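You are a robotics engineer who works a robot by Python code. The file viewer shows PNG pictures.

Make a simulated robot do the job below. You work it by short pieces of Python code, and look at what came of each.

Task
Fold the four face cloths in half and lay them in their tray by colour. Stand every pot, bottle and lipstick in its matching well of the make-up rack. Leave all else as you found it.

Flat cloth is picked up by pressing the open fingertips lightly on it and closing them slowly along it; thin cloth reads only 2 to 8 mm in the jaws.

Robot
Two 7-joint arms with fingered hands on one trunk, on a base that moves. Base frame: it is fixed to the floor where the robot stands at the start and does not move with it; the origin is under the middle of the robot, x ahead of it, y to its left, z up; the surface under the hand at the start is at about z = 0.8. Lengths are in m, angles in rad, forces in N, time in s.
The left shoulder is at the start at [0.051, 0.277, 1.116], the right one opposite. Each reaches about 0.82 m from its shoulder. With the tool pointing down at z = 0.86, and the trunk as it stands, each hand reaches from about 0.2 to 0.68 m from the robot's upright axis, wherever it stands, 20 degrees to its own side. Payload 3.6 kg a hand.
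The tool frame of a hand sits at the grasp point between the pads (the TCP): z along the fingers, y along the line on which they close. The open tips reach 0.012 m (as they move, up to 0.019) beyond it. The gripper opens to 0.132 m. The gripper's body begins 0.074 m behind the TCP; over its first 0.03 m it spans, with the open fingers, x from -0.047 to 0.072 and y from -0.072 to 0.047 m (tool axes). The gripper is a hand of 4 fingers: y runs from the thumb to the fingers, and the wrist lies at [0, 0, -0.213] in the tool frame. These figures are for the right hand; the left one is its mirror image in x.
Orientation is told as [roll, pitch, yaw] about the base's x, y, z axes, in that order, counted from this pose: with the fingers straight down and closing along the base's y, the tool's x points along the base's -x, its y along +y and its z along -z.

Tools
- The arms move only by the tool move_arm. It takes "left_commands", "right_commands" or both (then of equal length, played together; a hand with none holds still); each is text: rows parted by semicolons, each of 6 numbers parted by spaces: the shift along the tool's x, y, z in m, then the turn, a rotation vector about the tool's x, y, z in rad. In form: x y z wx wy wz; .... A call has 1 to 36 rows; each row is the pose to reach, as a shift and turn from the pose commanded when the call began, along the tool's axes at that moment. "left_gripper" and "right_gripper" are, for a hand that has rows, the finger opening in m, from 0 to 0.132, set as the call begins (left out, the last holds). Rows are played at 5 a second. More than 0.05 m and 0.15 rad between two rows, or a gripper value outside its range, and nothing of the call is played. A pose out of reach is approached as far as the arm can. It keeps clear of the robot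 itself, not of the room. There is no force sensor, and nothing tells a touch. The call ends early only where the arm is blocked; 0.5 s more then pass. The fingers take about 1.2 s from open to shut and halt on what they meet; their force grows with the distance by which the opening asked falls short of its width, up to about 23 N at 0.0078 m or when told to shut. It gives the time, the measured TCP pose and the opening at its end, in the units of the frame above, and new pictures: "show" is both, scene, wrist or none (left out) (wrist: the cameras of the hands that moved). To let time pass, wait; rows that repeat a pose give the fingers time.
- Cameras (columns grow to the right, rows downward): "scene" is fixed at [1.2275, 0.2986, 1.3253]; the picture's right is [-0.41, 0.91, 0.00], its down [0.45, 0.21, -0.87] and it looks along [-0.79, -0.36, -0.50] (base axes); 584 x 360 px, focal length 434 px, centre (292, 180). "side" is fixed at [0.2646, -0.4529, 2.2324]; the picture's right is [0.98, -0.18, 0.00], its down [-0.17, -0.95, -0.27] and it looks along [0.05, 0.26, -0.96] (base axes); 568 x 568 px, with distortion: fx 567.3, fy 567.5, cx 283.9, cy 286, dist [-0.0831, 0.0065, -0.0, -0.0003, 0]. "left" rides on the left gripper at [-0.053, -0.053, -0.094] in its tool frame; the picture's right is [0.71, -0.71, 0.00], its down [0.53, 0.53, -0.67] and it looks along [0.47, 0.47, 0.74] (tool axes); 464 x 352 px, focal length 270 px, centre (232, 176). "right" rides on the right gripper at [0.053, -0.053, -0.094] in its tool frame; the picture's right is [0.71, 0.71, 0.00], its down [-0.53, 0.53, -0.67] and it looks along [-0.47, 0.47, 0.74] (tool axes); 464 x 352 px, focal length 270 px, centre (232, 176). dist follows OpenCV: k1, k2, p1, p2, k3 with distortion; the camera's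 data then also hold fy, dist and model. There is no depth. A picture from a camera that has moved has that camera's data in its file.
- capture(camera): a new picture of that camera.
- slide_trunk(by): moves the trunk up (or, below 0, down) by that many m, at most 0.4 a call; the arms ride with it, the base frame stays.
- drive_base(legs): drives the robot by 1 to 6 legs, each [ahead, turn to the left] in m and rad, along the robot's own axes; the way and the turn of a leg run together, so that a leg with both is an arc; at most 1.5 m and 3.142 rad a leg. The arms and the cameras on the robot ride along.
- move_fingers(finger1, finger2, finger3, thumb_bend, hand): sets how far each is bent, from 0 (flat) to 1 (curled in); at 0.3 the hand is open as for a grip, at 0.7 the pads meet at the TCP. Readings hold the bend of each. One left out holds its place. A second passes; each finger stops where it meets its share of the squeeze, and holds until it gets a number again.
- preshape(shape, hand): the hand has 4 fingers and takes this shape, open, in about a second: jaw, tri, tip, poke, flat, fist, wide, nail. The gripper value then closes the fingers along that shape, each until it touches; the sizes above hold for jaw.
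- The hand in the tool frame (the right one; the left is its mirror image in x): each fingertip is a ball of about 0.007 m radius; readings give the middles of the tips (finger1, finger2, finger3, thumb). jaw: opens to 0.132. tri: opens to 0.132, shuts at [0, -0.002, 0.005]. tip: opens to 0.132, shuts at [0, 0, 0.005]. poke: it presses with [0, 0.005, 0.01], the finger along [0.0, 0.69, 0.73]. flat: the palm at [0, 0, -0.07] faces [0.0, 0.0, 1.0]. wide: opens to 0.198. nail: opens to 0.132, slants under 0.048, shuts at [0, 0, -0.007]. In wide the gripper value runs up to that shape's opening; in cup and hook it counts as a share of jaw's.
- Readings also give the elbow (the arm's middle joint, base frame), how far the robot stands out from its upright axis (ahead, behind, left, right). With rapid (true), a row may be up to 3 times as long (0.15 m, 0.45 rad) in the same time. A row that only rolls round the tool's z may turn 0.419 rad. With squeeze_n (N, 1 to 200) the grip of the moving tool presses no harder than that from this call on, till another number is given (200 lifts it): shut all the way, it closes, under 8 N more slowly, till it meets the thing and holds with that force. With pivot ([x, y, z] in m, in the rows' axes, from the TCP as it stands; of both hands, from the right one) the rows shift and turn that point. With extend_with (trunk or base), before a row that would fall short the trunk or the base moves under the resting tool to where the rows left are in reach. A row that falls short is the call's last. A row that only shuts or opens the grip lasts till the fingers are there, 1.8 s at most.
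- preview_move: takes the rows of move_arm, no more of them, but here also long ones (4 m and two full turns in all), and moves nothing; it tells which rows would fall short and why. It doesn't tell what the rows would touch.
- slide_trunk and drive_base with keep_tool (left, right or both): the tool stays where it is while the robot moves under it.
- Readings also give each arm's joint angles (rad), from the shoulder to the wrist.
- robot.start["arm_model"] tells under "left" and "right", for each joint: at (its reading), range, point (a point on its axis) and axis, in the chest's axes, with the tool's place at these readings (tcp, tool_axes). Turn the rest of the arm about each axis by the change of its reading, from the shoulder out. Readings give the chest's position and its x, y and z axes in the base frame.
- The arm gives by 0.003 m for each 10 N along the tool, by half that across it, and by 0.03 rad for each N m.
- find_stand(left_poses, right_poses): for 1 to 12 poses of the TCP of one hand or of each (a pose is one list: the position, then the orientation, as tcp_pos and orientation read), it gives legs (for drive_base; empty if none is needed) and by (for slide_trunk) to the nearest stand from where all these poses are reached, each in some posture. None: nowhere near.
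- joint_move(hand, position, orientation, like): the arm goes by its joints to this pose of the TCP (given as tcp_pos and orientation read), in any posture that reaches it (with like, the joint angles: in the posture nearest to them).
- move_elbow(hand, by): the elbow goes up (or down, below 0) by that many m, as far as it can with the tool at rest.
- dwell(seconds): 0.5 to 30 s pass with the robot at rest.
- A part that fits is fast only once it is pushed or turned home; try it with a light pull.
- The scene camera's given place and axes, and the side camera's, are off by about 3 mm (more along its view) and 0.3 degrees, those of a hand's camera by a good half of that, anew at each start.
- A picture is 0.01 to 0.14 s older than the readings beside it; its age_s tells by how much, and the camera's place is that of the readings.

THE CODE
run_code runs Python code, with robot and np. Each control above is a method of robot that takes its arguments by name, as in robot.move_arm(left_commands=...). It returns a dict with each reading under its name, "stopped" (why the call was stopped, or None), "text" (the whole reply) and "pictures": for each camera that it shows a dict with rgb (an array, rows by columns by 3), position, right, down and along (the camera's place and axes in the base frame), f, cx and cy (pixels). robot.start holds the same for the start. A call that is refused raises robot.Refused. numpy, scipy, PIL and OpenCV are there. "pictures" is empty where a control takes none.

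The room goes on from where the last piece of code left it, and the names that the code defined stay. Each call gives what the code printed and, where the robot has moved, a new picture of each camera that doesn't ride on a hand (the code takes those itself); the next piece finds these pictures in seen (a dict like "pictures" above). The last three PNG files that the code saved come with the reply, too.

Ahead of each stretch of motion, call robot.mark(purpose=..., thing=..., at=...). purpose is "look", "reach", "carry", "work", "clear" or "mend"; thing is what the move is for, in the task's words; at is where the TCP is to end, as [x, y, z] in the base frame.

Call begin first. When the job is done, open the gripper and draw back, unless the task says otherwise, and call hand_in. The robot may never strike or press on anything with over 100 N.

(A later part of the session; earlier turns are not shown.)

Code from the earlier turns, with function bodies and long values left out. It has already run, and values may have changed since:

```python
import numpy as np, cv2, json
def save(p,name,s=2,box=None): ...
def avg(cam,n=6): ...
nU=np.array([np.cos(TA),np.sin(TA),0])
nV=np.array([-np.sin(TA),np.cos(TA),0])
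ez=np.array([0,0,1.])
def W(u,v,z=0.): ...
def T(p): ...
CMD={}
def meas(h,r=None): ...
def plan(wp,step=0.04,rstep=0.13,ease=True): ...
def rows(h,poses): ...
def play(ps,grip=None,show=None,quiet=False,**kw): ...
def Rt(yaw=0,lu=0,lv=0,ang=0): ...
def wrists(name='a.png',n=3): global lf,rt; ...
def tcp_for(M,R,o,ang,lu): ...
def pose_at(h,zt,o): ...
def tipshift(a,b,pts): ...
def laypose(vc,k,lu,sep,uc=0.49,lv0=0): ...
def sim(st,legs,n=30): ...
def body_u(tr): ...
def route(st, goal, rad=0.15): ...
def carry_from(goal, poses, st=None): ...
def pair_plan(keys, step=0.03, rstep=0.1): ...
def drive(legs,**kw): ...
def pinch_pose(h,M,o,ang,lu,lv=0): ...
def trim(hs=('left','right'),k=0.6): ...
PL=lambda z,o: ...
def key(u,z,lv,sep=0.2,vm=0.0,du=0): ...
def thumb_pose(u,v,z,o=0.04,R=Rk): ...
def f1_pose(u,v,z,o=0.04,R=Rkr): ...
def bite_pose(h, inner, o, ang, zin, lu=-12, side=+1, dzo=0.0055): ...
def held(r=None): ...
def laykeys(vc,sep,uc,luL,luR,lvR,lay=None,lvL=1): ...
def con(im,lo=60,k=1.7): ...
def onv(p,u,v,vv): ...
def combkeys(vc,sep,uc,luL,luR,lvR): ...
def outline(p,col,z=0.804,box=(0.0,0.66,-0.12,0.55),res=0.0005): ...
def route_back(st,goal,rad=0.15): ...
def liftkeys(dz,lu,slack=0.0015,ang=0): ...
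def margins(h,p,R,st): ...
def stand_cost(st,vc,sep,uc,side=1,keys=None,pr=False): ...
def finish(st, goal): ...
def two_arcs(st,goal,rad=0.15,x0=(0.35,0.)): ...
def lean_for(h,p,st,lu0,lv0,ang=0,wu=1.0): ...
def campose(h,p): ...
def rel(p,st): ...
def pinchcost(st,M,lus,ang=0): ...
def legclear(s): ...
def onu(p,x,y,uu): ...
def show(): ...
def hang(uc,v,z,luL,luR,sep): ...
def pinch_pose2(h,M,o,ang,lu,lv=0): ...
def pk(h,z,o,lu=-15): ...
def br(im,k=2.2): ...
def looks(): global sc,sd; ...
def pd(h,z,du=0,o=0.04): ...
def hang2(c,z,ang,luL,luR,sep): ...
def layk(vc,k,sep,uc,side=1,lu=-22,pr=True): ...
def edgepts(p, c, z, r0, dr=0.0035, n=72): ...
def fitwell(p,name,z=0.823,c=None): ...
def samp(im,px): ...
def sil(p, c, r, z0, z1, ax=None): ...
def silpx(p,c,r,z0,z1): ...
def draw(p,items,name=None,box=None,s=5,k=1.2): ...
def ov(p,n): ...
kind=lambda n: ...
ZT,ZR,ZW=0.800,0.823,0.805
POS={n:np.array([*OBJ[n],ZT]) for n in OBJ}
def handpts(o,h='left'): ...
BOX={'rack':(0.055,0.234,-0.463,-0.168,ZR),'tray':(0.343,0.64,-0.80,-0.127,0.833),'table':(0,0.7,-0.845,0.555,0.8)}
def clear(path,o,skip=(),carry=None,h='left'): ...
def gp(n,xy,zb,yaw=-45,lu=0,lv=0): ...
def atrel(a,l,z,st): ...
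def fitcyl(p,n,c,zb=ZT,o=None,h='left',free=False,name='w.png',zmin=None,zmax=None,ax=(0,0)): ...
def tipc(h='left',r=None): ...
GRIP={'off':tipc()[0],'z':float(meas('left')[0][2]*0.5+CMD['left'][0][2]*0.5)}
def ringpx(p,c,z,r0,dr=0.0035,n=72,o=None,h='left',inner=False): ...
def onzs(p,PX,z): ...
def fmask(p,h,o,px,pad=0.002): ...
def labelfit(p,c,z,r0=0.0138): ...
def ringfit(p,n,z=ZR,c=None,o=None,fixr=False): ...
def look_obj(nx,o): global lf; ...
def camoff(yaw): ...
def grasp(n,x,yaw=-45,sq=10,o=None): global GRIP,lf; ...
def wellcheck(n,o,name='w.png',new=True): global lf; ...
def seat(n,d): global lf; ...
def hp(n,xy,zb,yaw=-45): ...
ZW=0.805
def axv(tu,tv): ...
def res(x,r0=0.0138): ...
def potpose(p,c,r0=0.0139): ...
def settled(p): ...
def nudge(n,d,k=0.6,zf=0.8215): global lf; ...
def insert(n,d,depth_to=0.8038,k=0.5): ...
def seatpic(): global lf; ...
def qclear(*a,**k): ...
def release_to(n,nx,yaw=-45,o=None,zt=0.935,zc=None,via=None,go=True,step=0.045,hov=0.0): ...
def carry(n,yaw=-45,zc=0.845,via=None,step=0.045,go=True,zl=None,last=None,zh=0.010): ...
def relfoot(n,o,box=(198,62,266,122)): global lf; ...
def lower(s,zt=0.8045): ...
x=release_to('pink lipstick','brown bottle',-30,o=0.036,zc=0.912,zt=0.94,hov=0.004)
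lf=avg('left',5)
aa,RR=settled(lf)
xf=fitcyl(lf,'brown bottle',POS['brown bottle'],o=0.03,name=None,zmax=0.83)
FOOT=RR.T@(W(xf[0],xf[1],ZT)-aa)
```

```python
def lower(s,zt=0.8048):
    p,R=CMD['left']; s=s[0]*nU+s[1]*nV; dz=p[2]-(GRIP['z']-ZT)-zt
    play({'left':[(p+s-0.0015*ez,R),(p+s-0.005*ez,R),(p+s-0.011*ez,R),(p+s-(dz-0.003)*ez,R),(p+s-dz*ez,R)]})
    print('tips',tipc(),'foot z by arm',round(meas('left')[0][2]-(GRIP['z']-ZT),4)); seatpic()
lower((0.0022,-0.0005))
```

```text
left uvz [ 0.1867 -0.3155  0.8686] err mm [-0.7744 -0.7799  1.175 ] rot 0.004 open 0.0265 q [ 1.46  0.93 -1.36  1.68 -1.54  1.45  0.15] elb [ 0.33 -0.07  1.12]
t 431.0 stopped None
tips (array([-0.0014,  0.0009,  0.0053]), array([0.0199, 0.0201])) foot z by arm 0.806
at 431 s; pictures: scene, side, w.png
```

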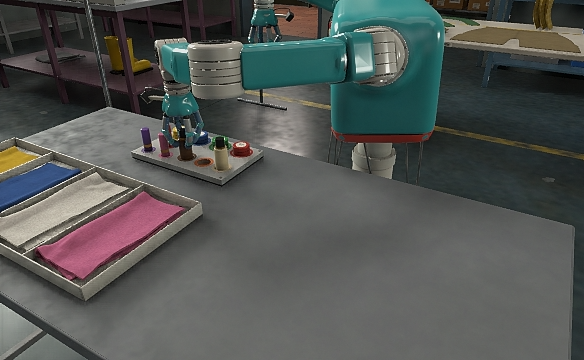

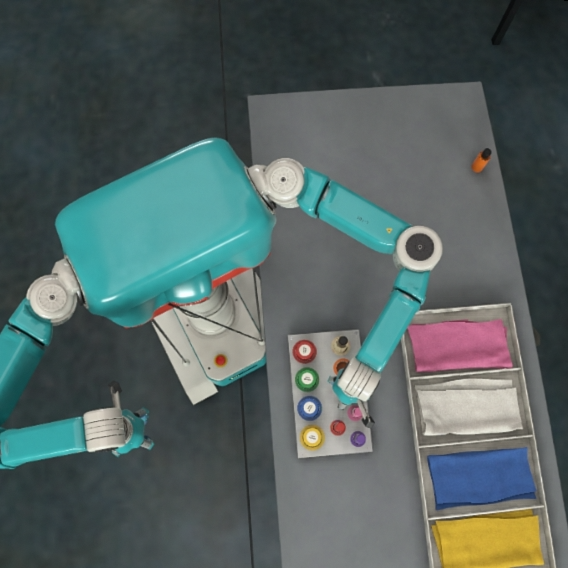

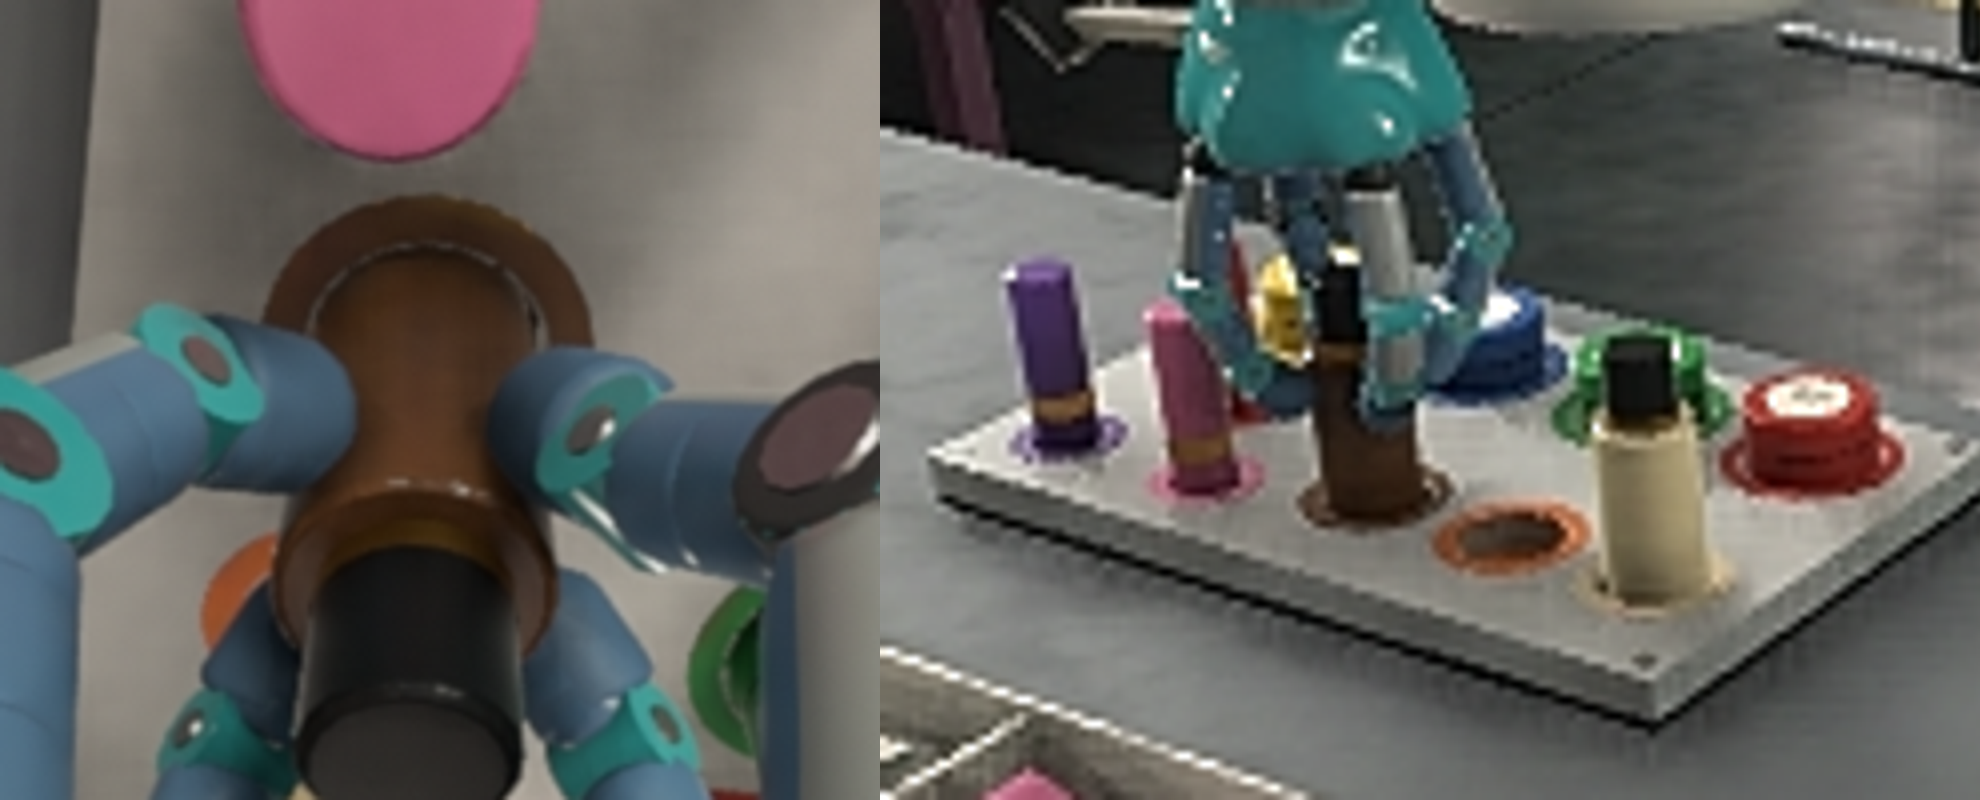

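```python
trim(('left',),0.6)
x=release_to('brown bottle','orange bottle',-40,o=0.05,zc=0.928,zt=0.945,hov=0.004)
```

```text
clear: [('pink lipstick', 0.021), ('orange bottle', 0.022), ('red lipstick', 0.027)]
clear: [('brown bottle', 0.006)]
20 every row is in reach
left uvz [0.6304 0.273  0.917 ] err mm [ 2.3951 -0.0308 -0.5   ] rot 0.007 open 0.049 q [ 1.14  2.   -2.01  0.81 -0.66  1.28 -2.29] elb [0.35 0.25 1.19]
t 436.6 stopped None
orange bottle fit [0.6275 0.2725 0.0155 0.    ] n 37 mad px 0.27
shift mm [-0.5 -0.5]
at 437 s; pictures: scene, side, w.png
```

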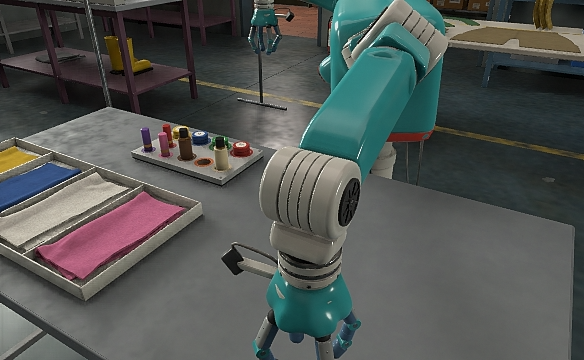

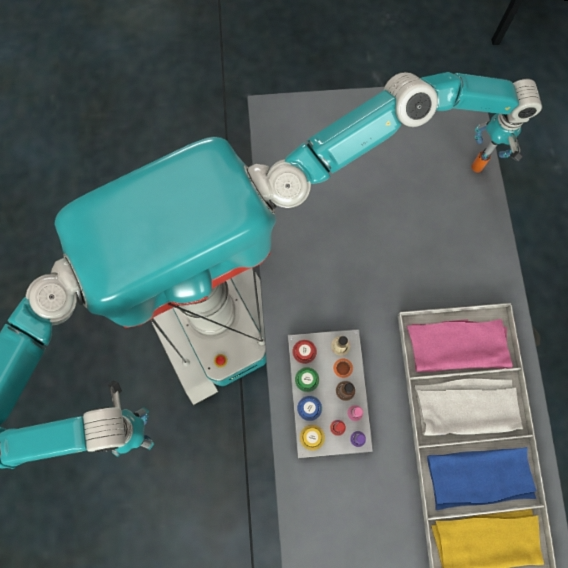

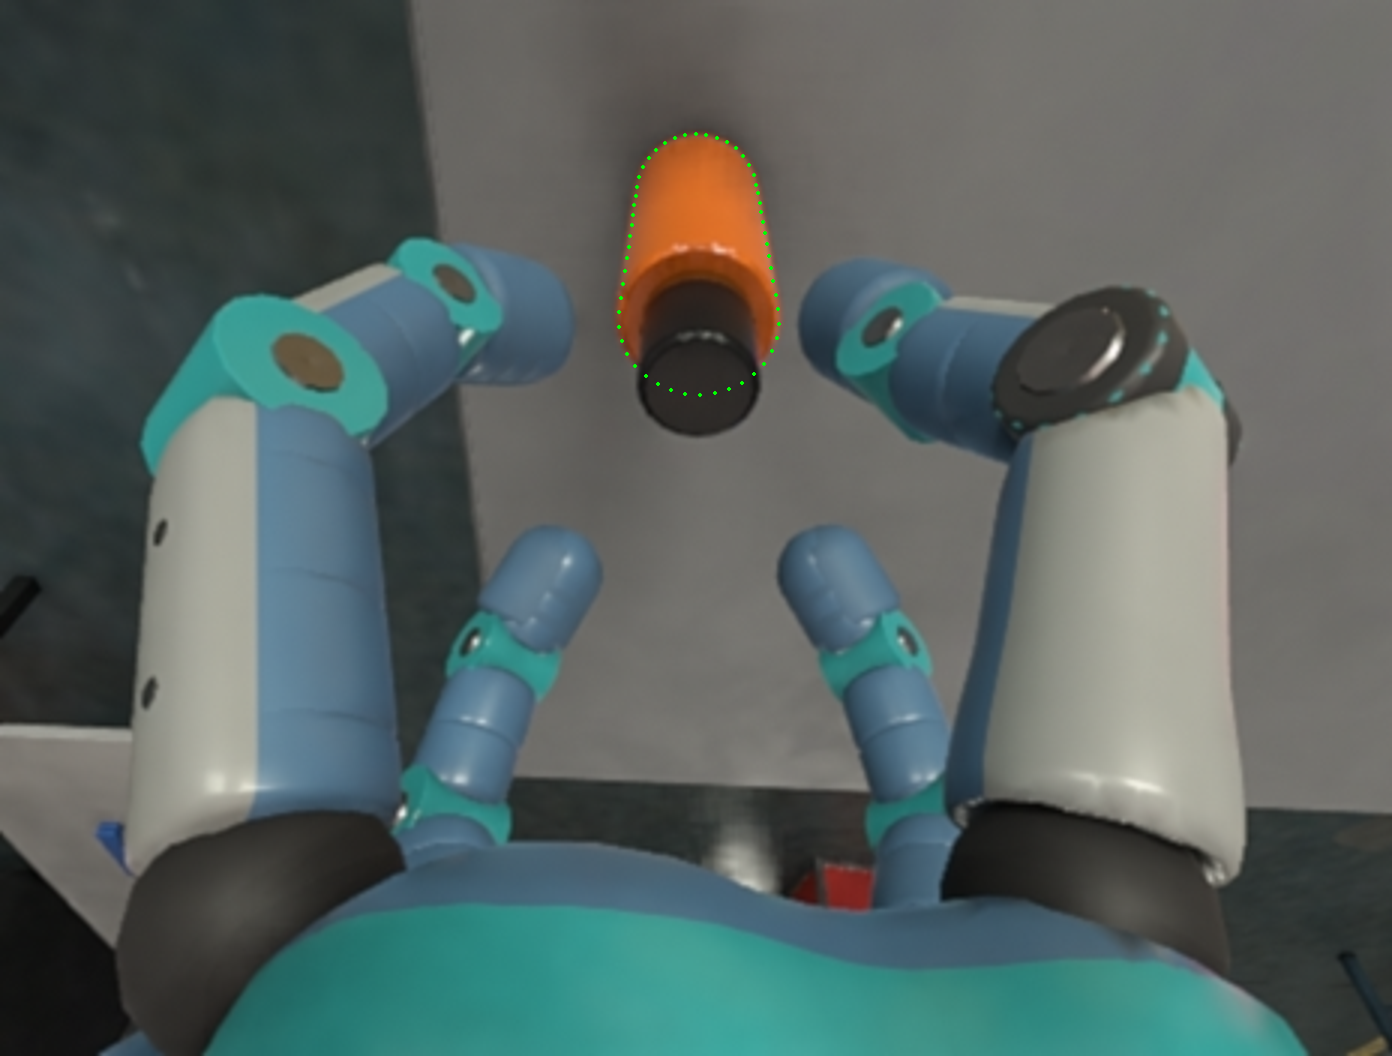

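```python
grasp('orange bottle',x,-40,sq=9,o=0.05); GRIP['z']=float(0.75*meas('left')[0][2]+0.25*CMD['left'][0][2])
lf=avg('left',5); aa,RR=settled(lf); xf=fitcyl(lf,'orange bottle',POS['orange bottle'],o=0.03,name=None,zmax=0.83); FOOT=RR.T@(W(xf[0],xf[1],ZT)-aa); print(FOOT.round(4))
kw=dict(zc=0.868,zl=0.862,zh=0.007,via=[hp('orange bottle',(0.315,-0.195),0.872,-44),hp('orange bottle',(0.262,-0.245),0.872,-45)],last=hp('orange bottle',(0.212,-0.2565),0.868,-45))
ps=carry('orange bottle',-45,go=False,**kw)
```

```text
clear: [('table', 0.049), ('tray', 0.326), ('rack', 0.521)]
left uvz [0.6267 0.273  0.8609] err mm [-0.0592  1.5268 -0.6   ] rot 0.006 open 0.026 q [ 1.05  1.94 -2.13  0.88 -0.48  1.11 -2.34] elb [0.36 0.24 1.18]
t 439.2 stopped None
grip (array([0.0006, 0.0028, 0.005 ]), array([0.0202, 0.02  ])) 0.8612
orange bottle fit [0.6275 0.2745 0.0155 0.    ] n 19 mad px 0.23
[0.0012 0.0015 0.0621]
clear: [('rack', 0.007), ('brown bottle', 0.017), ('cream bottle', 0.021)]
20 every row is in reach
at 439 s; pictures: scene, side, w.png
```

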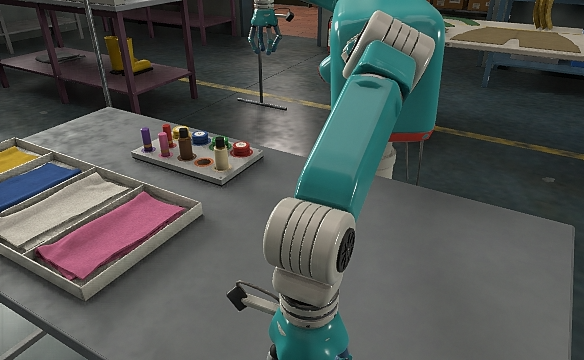

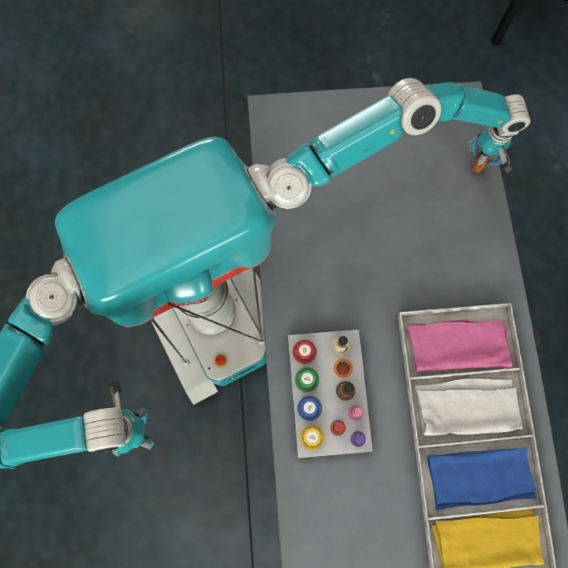

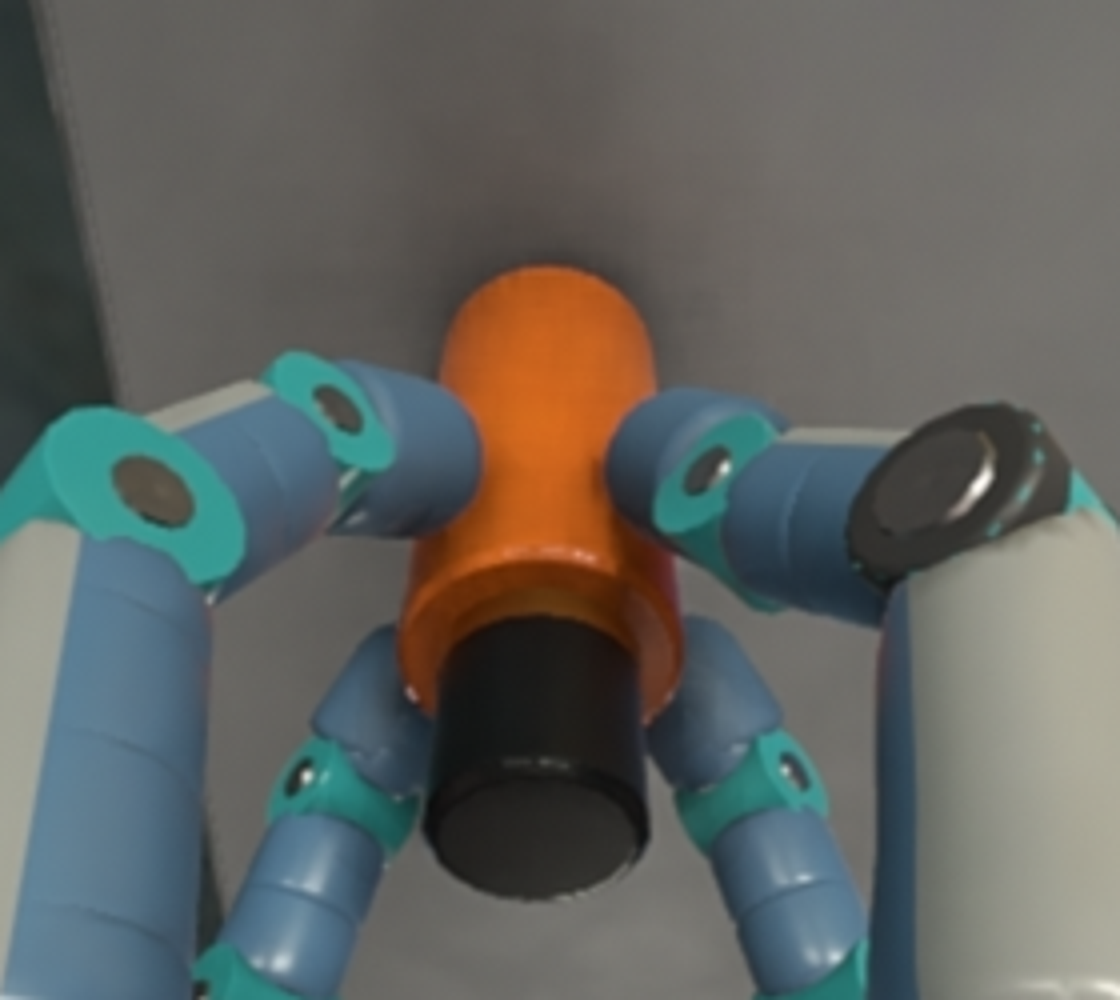

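```python
co=camoff(-45)*0.7; GRIP['off']=FOOT-Rt(-45).T@(co[0]*nU+co[1]*nV)
kw=dict(zc=0.868,zl=0.862,zh=0.007,via=[hp('orange bottle',(0.315,-0.195),0.872,-44),hp('orange bottle',(0.262,-0.245),0.872,-45)],last=hp('orange bottle',(0.212,-0.2565),0.868,-45))
d=carry('orange bottle',-45,step=0.042,**kw); d2=relfoot('orange bottle',0.03,(188,52,276,132))
```

```text
clear: [('rack', 0.007), ('brown bottle', 0.019), ('cream bottle', 0.022)]
21 every row is in reach
left uvz [ 0.1865 -0.2575  0.8813] err mm [-0.9407  1.5907 -5.25  ] rot 0.005 open 0.0262 q [ 1.41  1.08 -1.31  1.94 -1.55  1.46 -0.05] elb [ 0.36 -0.02  1.12]
t 443.8 stopped None
orange bottle fit [ 0.1874 -0.2547  0.0155  0.    ] n 18 mad px 0.38
orange bottle fit [ 0.1875 -0.2546  0.0155  0.    ] n 17 mad px 0.33
foot by touch [ 0.1888 -0.2556  0.8203] by camera [ 0.1875 -0.2546] well map [ 0.1876 -0.2572] seen (array([ 0.1872, -0.2576,  0.0241]), 24, 0.13)
[('green pot', [-0.0, -0.9], 26)]
well - foot, mm: camera [-0.3 -3. ] touch [-1.6 -2. ]
foot [ 0.1872 -0.2553  0.8201] ring (array([ 0.1872, -0.2576,  0.0241]), 24, 0.00013760570167919363) well-foot [ 0.  -2.4] err [-0.7  2.  -4.3]
at 444 s; pictures: scene, side, w.png
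```

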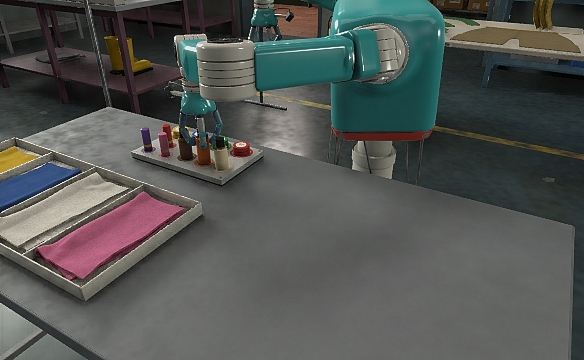

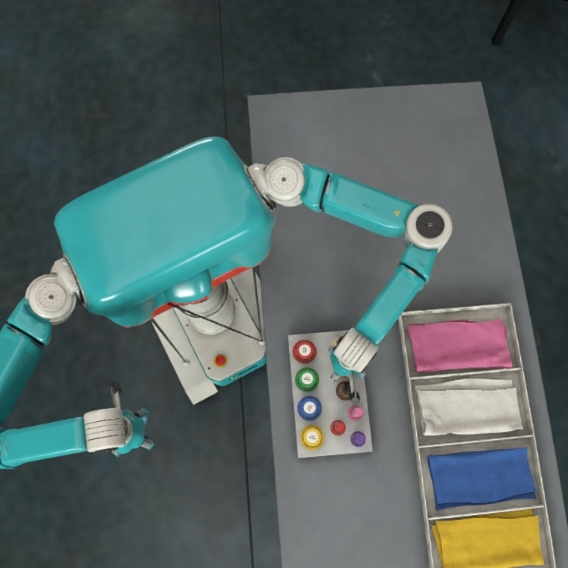

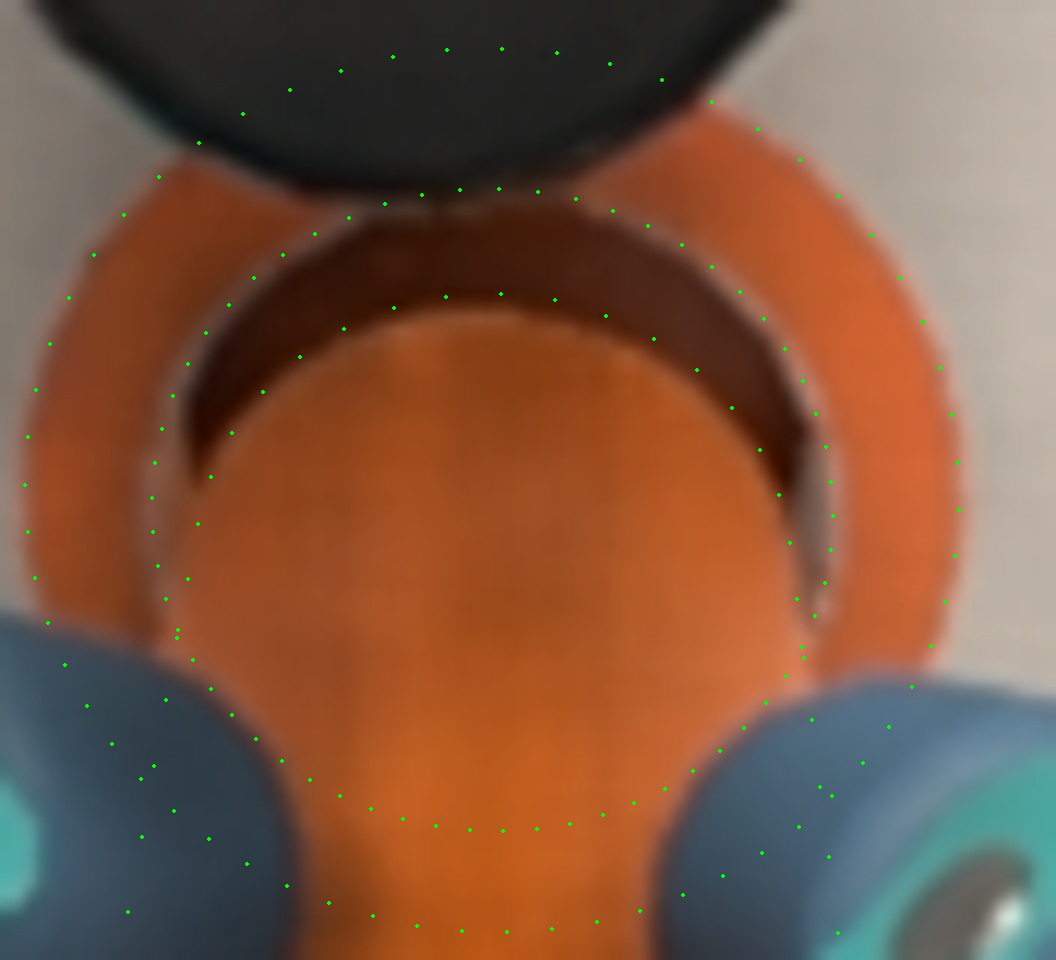

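```python
p,R=CMD['left']; s=-0.0001*nU-0.0024*nV
play({'left':[(p+s,R),(p+s-0.002*ez,R),(p+s-0.008*ez,R),(p+s-0.0145*ez,R),(p+s-0.0178*ez,R)]})
print('tips',tipc(),'foot z by arm',round(meas('left')[0][2]-(GRIP['z']-ZT),4)); seatpic(); print(T(settled(lf)[0]+settled(lf)[1]@FOOT))
```

```text
left uvz [ 0.1862 -0.2621  0.866 ] err mm [-1.0903 -0.5566 -2.75  ] rot 0.005 open 0.0265 q [ 1.39  1.05 -1.32  1.92 -1.58  1.44 -0.05] elb [ 0.35 -0.03  1.12]
t 445.3 stopped None
tips (array([0.    , 0.0028, 0.0053]), array([0.0196, 0.02  ])) foot z by arm 0.805
[ 0.1869 -0.2601  0.8037]
at 445 s; pictures: scene, side, w.png
```

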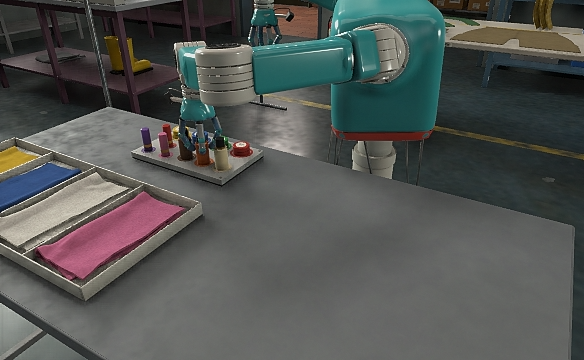

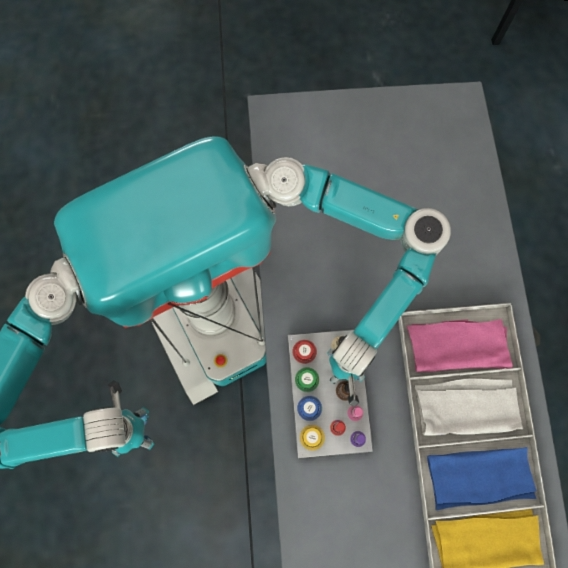

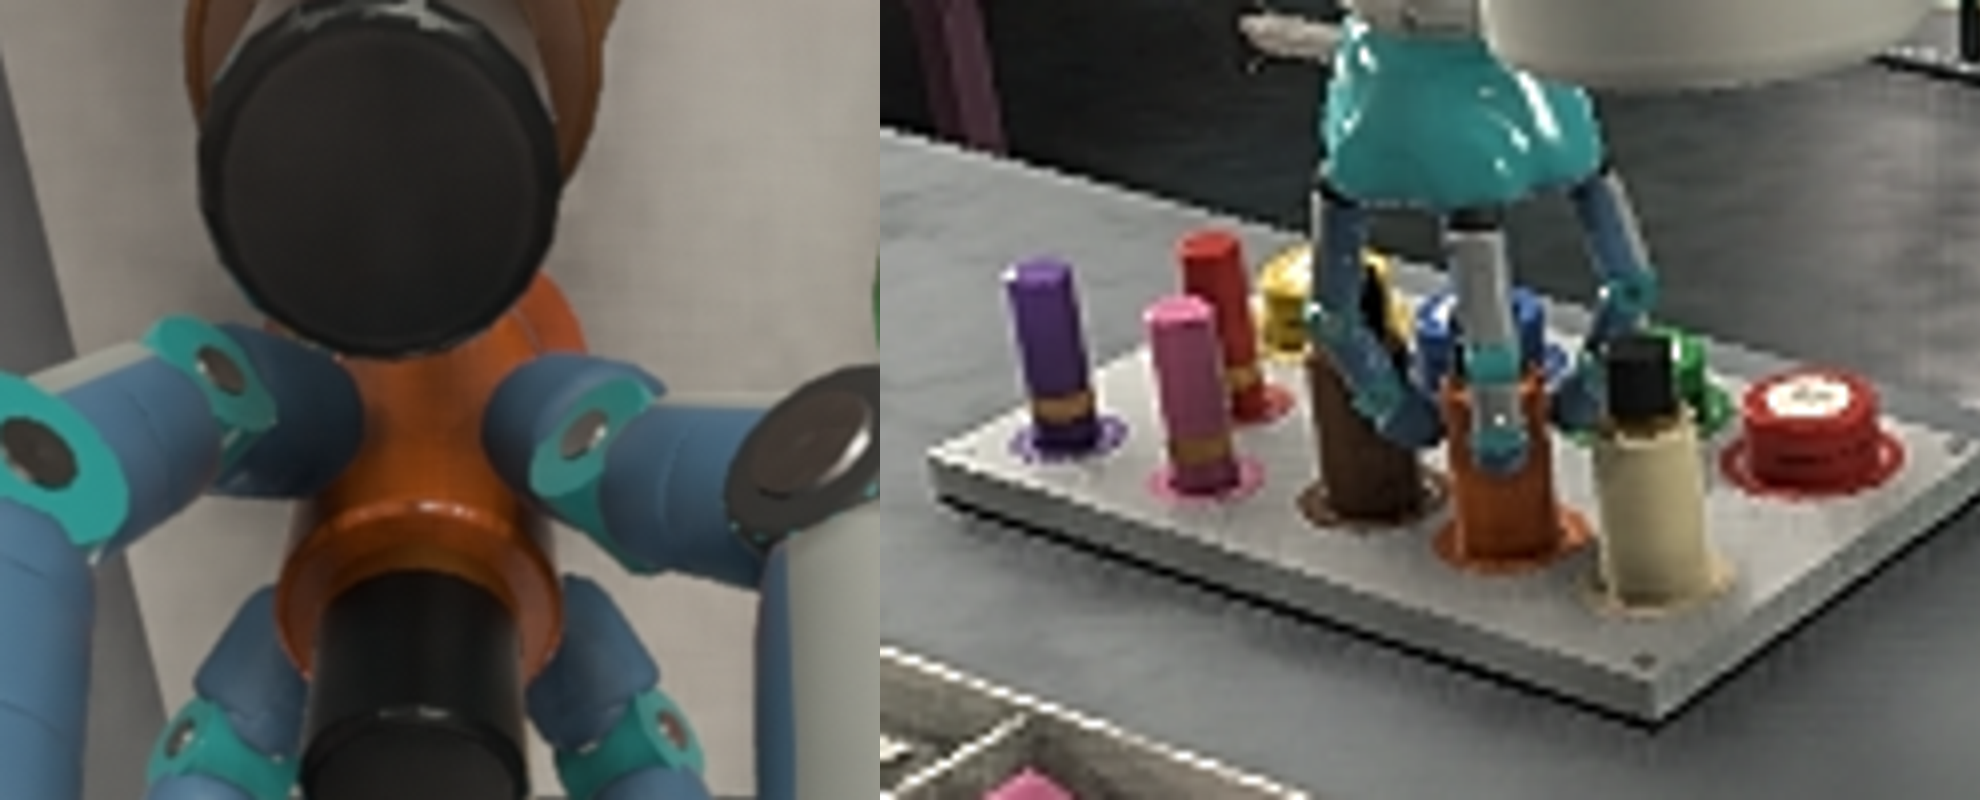

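```python
POS['orange bottle']=np.r_[0.1872,-0.2590,ZW]; trim(('left',),0.7); p,R=CMD['left']
end=(W(0.31,-0.06,1.0),R)
ps=plan({'left':[(np.r_[p[:2],0.935],R),(W(0.215,-0.22,0.975),R),end]},0.04)
c=clear(ps['left'],0.048,skip=('orange bottle',)); c2=clear(ps['left'],0.048,skip=[k for k in list(POS)+list(BOX) if k!='orange bottle'])
t=robot.preview_move(left_commands=rows('left',ps['left']))['text']; print(t[:60]); assert t.startswith('every') and c>0.004 and c2>0.002
robot.mark(purpose='clear',thing='orange bottle',at=end[0].tolist())
play({'left':[(p+0.0005*ez,R)]},grip={'left':0.048},quiet=True); play(ps)
sc=avg('scene',8); sd=avg('side',8)
save(br(sc['rgb'],1.2),'a.png',10,(125,110,275,195)); save(br(sd['rgb'],1.1),'b.png',4,(275,290,568,568)); save(br(sc['rgb'],1.2),'c.png',6,(0,130,215,310))
```

```text
clear: [('brown bottle', 0.012), ('cream bottle', 0.019), ('rack', 0.042)]
clear: [('orange bottle', 0.005)]
every row is in reach
left fingertips at the last pose, as n
left uvz [ 0.3093 -0.0578  0.9998] err mm [-0.7447  2.2384 -0.2   ] rot 0.007 open 0.0489 q [ 1.34  1.96 -1.09  2.26 -1.18  1.53 -0.55] elb [0.35 0.23 1.21]
t 448.8 stopped None
at 449 s; pictures: scene, side, a.png, b.png, c.png
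```

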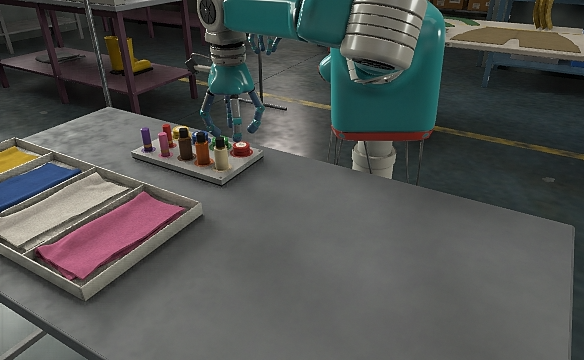

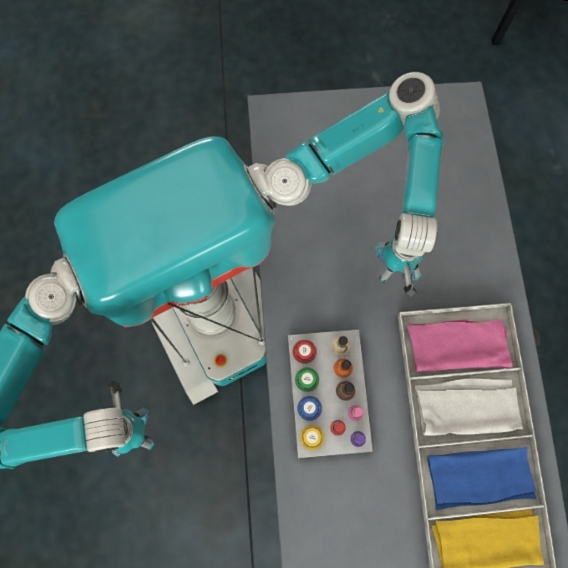

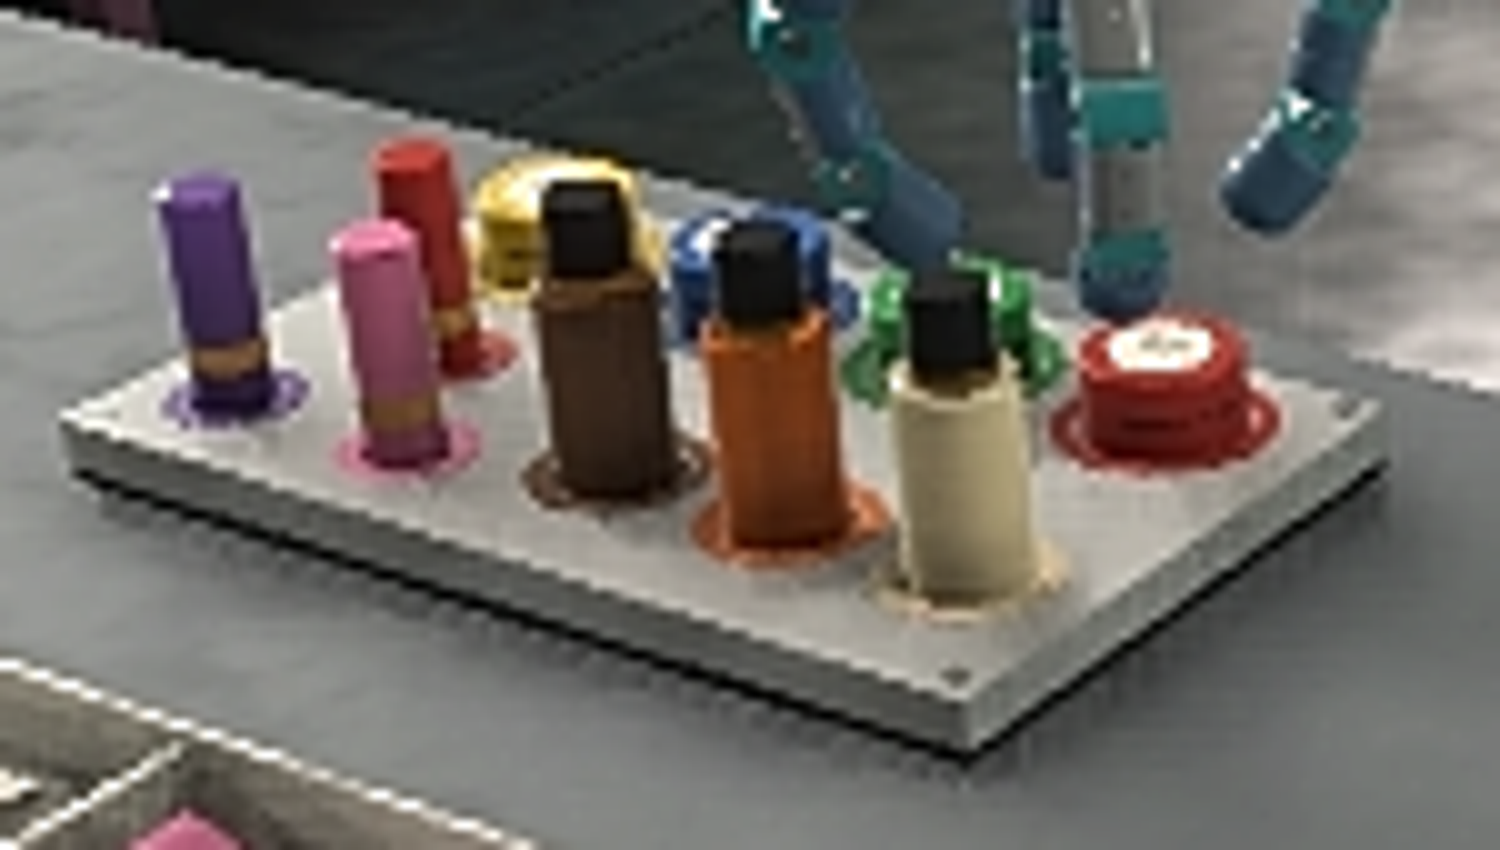

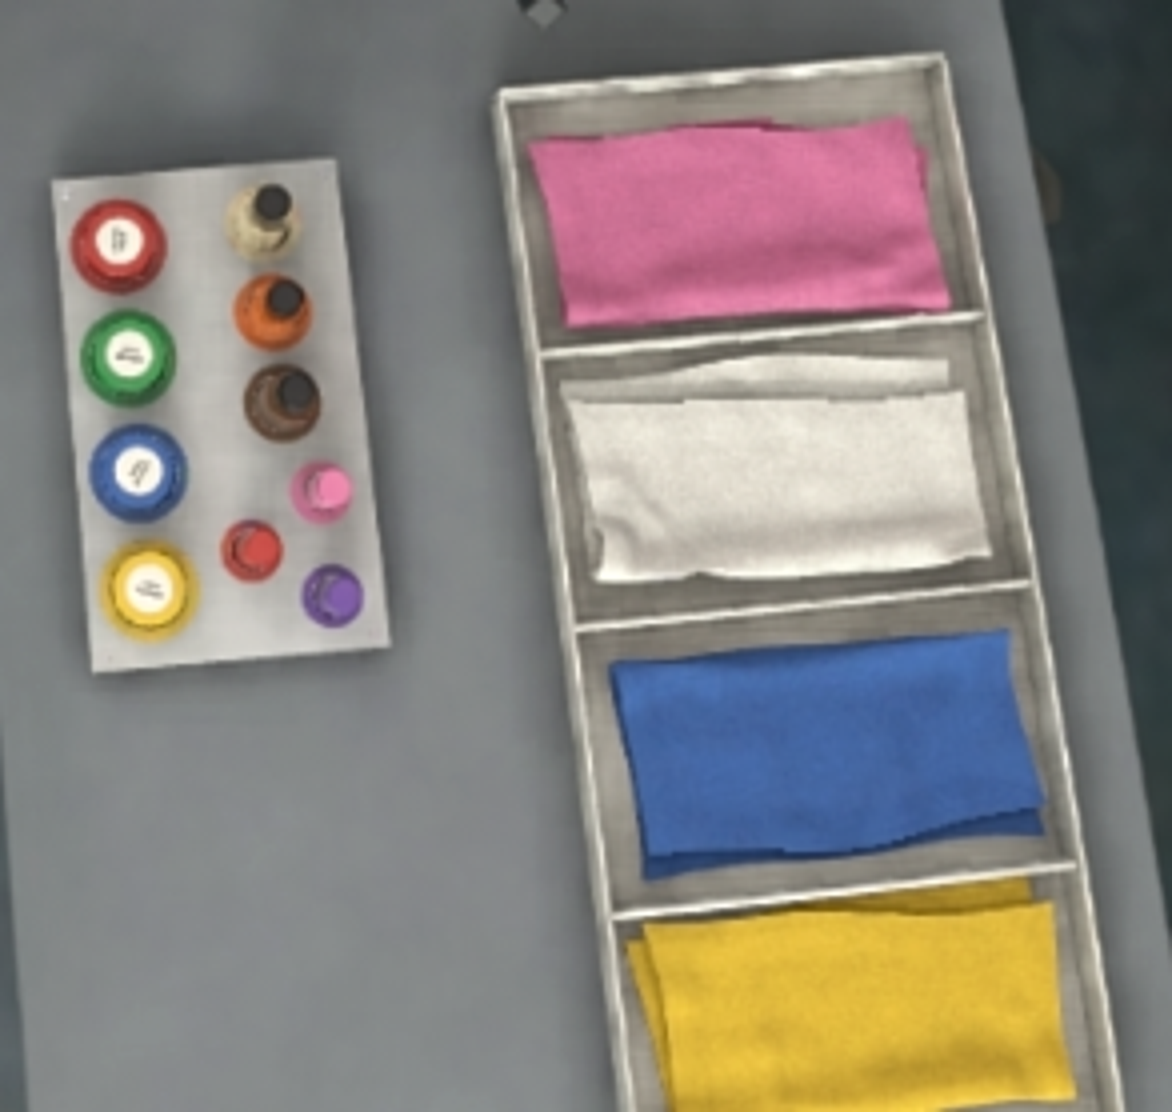

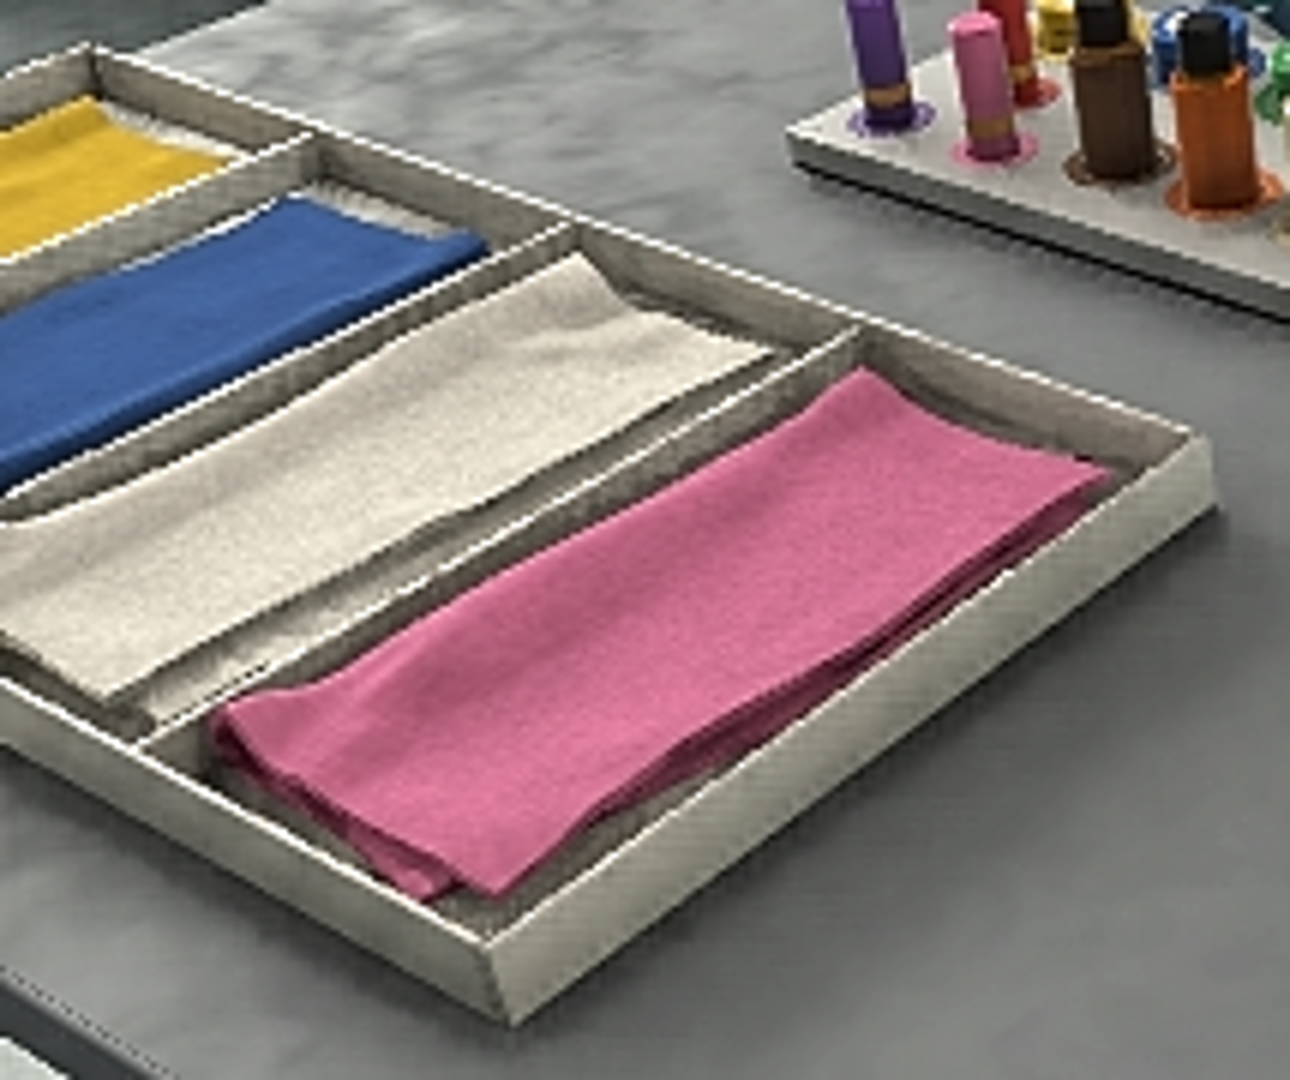

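Request:
hand_in()

```text
Handed in.
```

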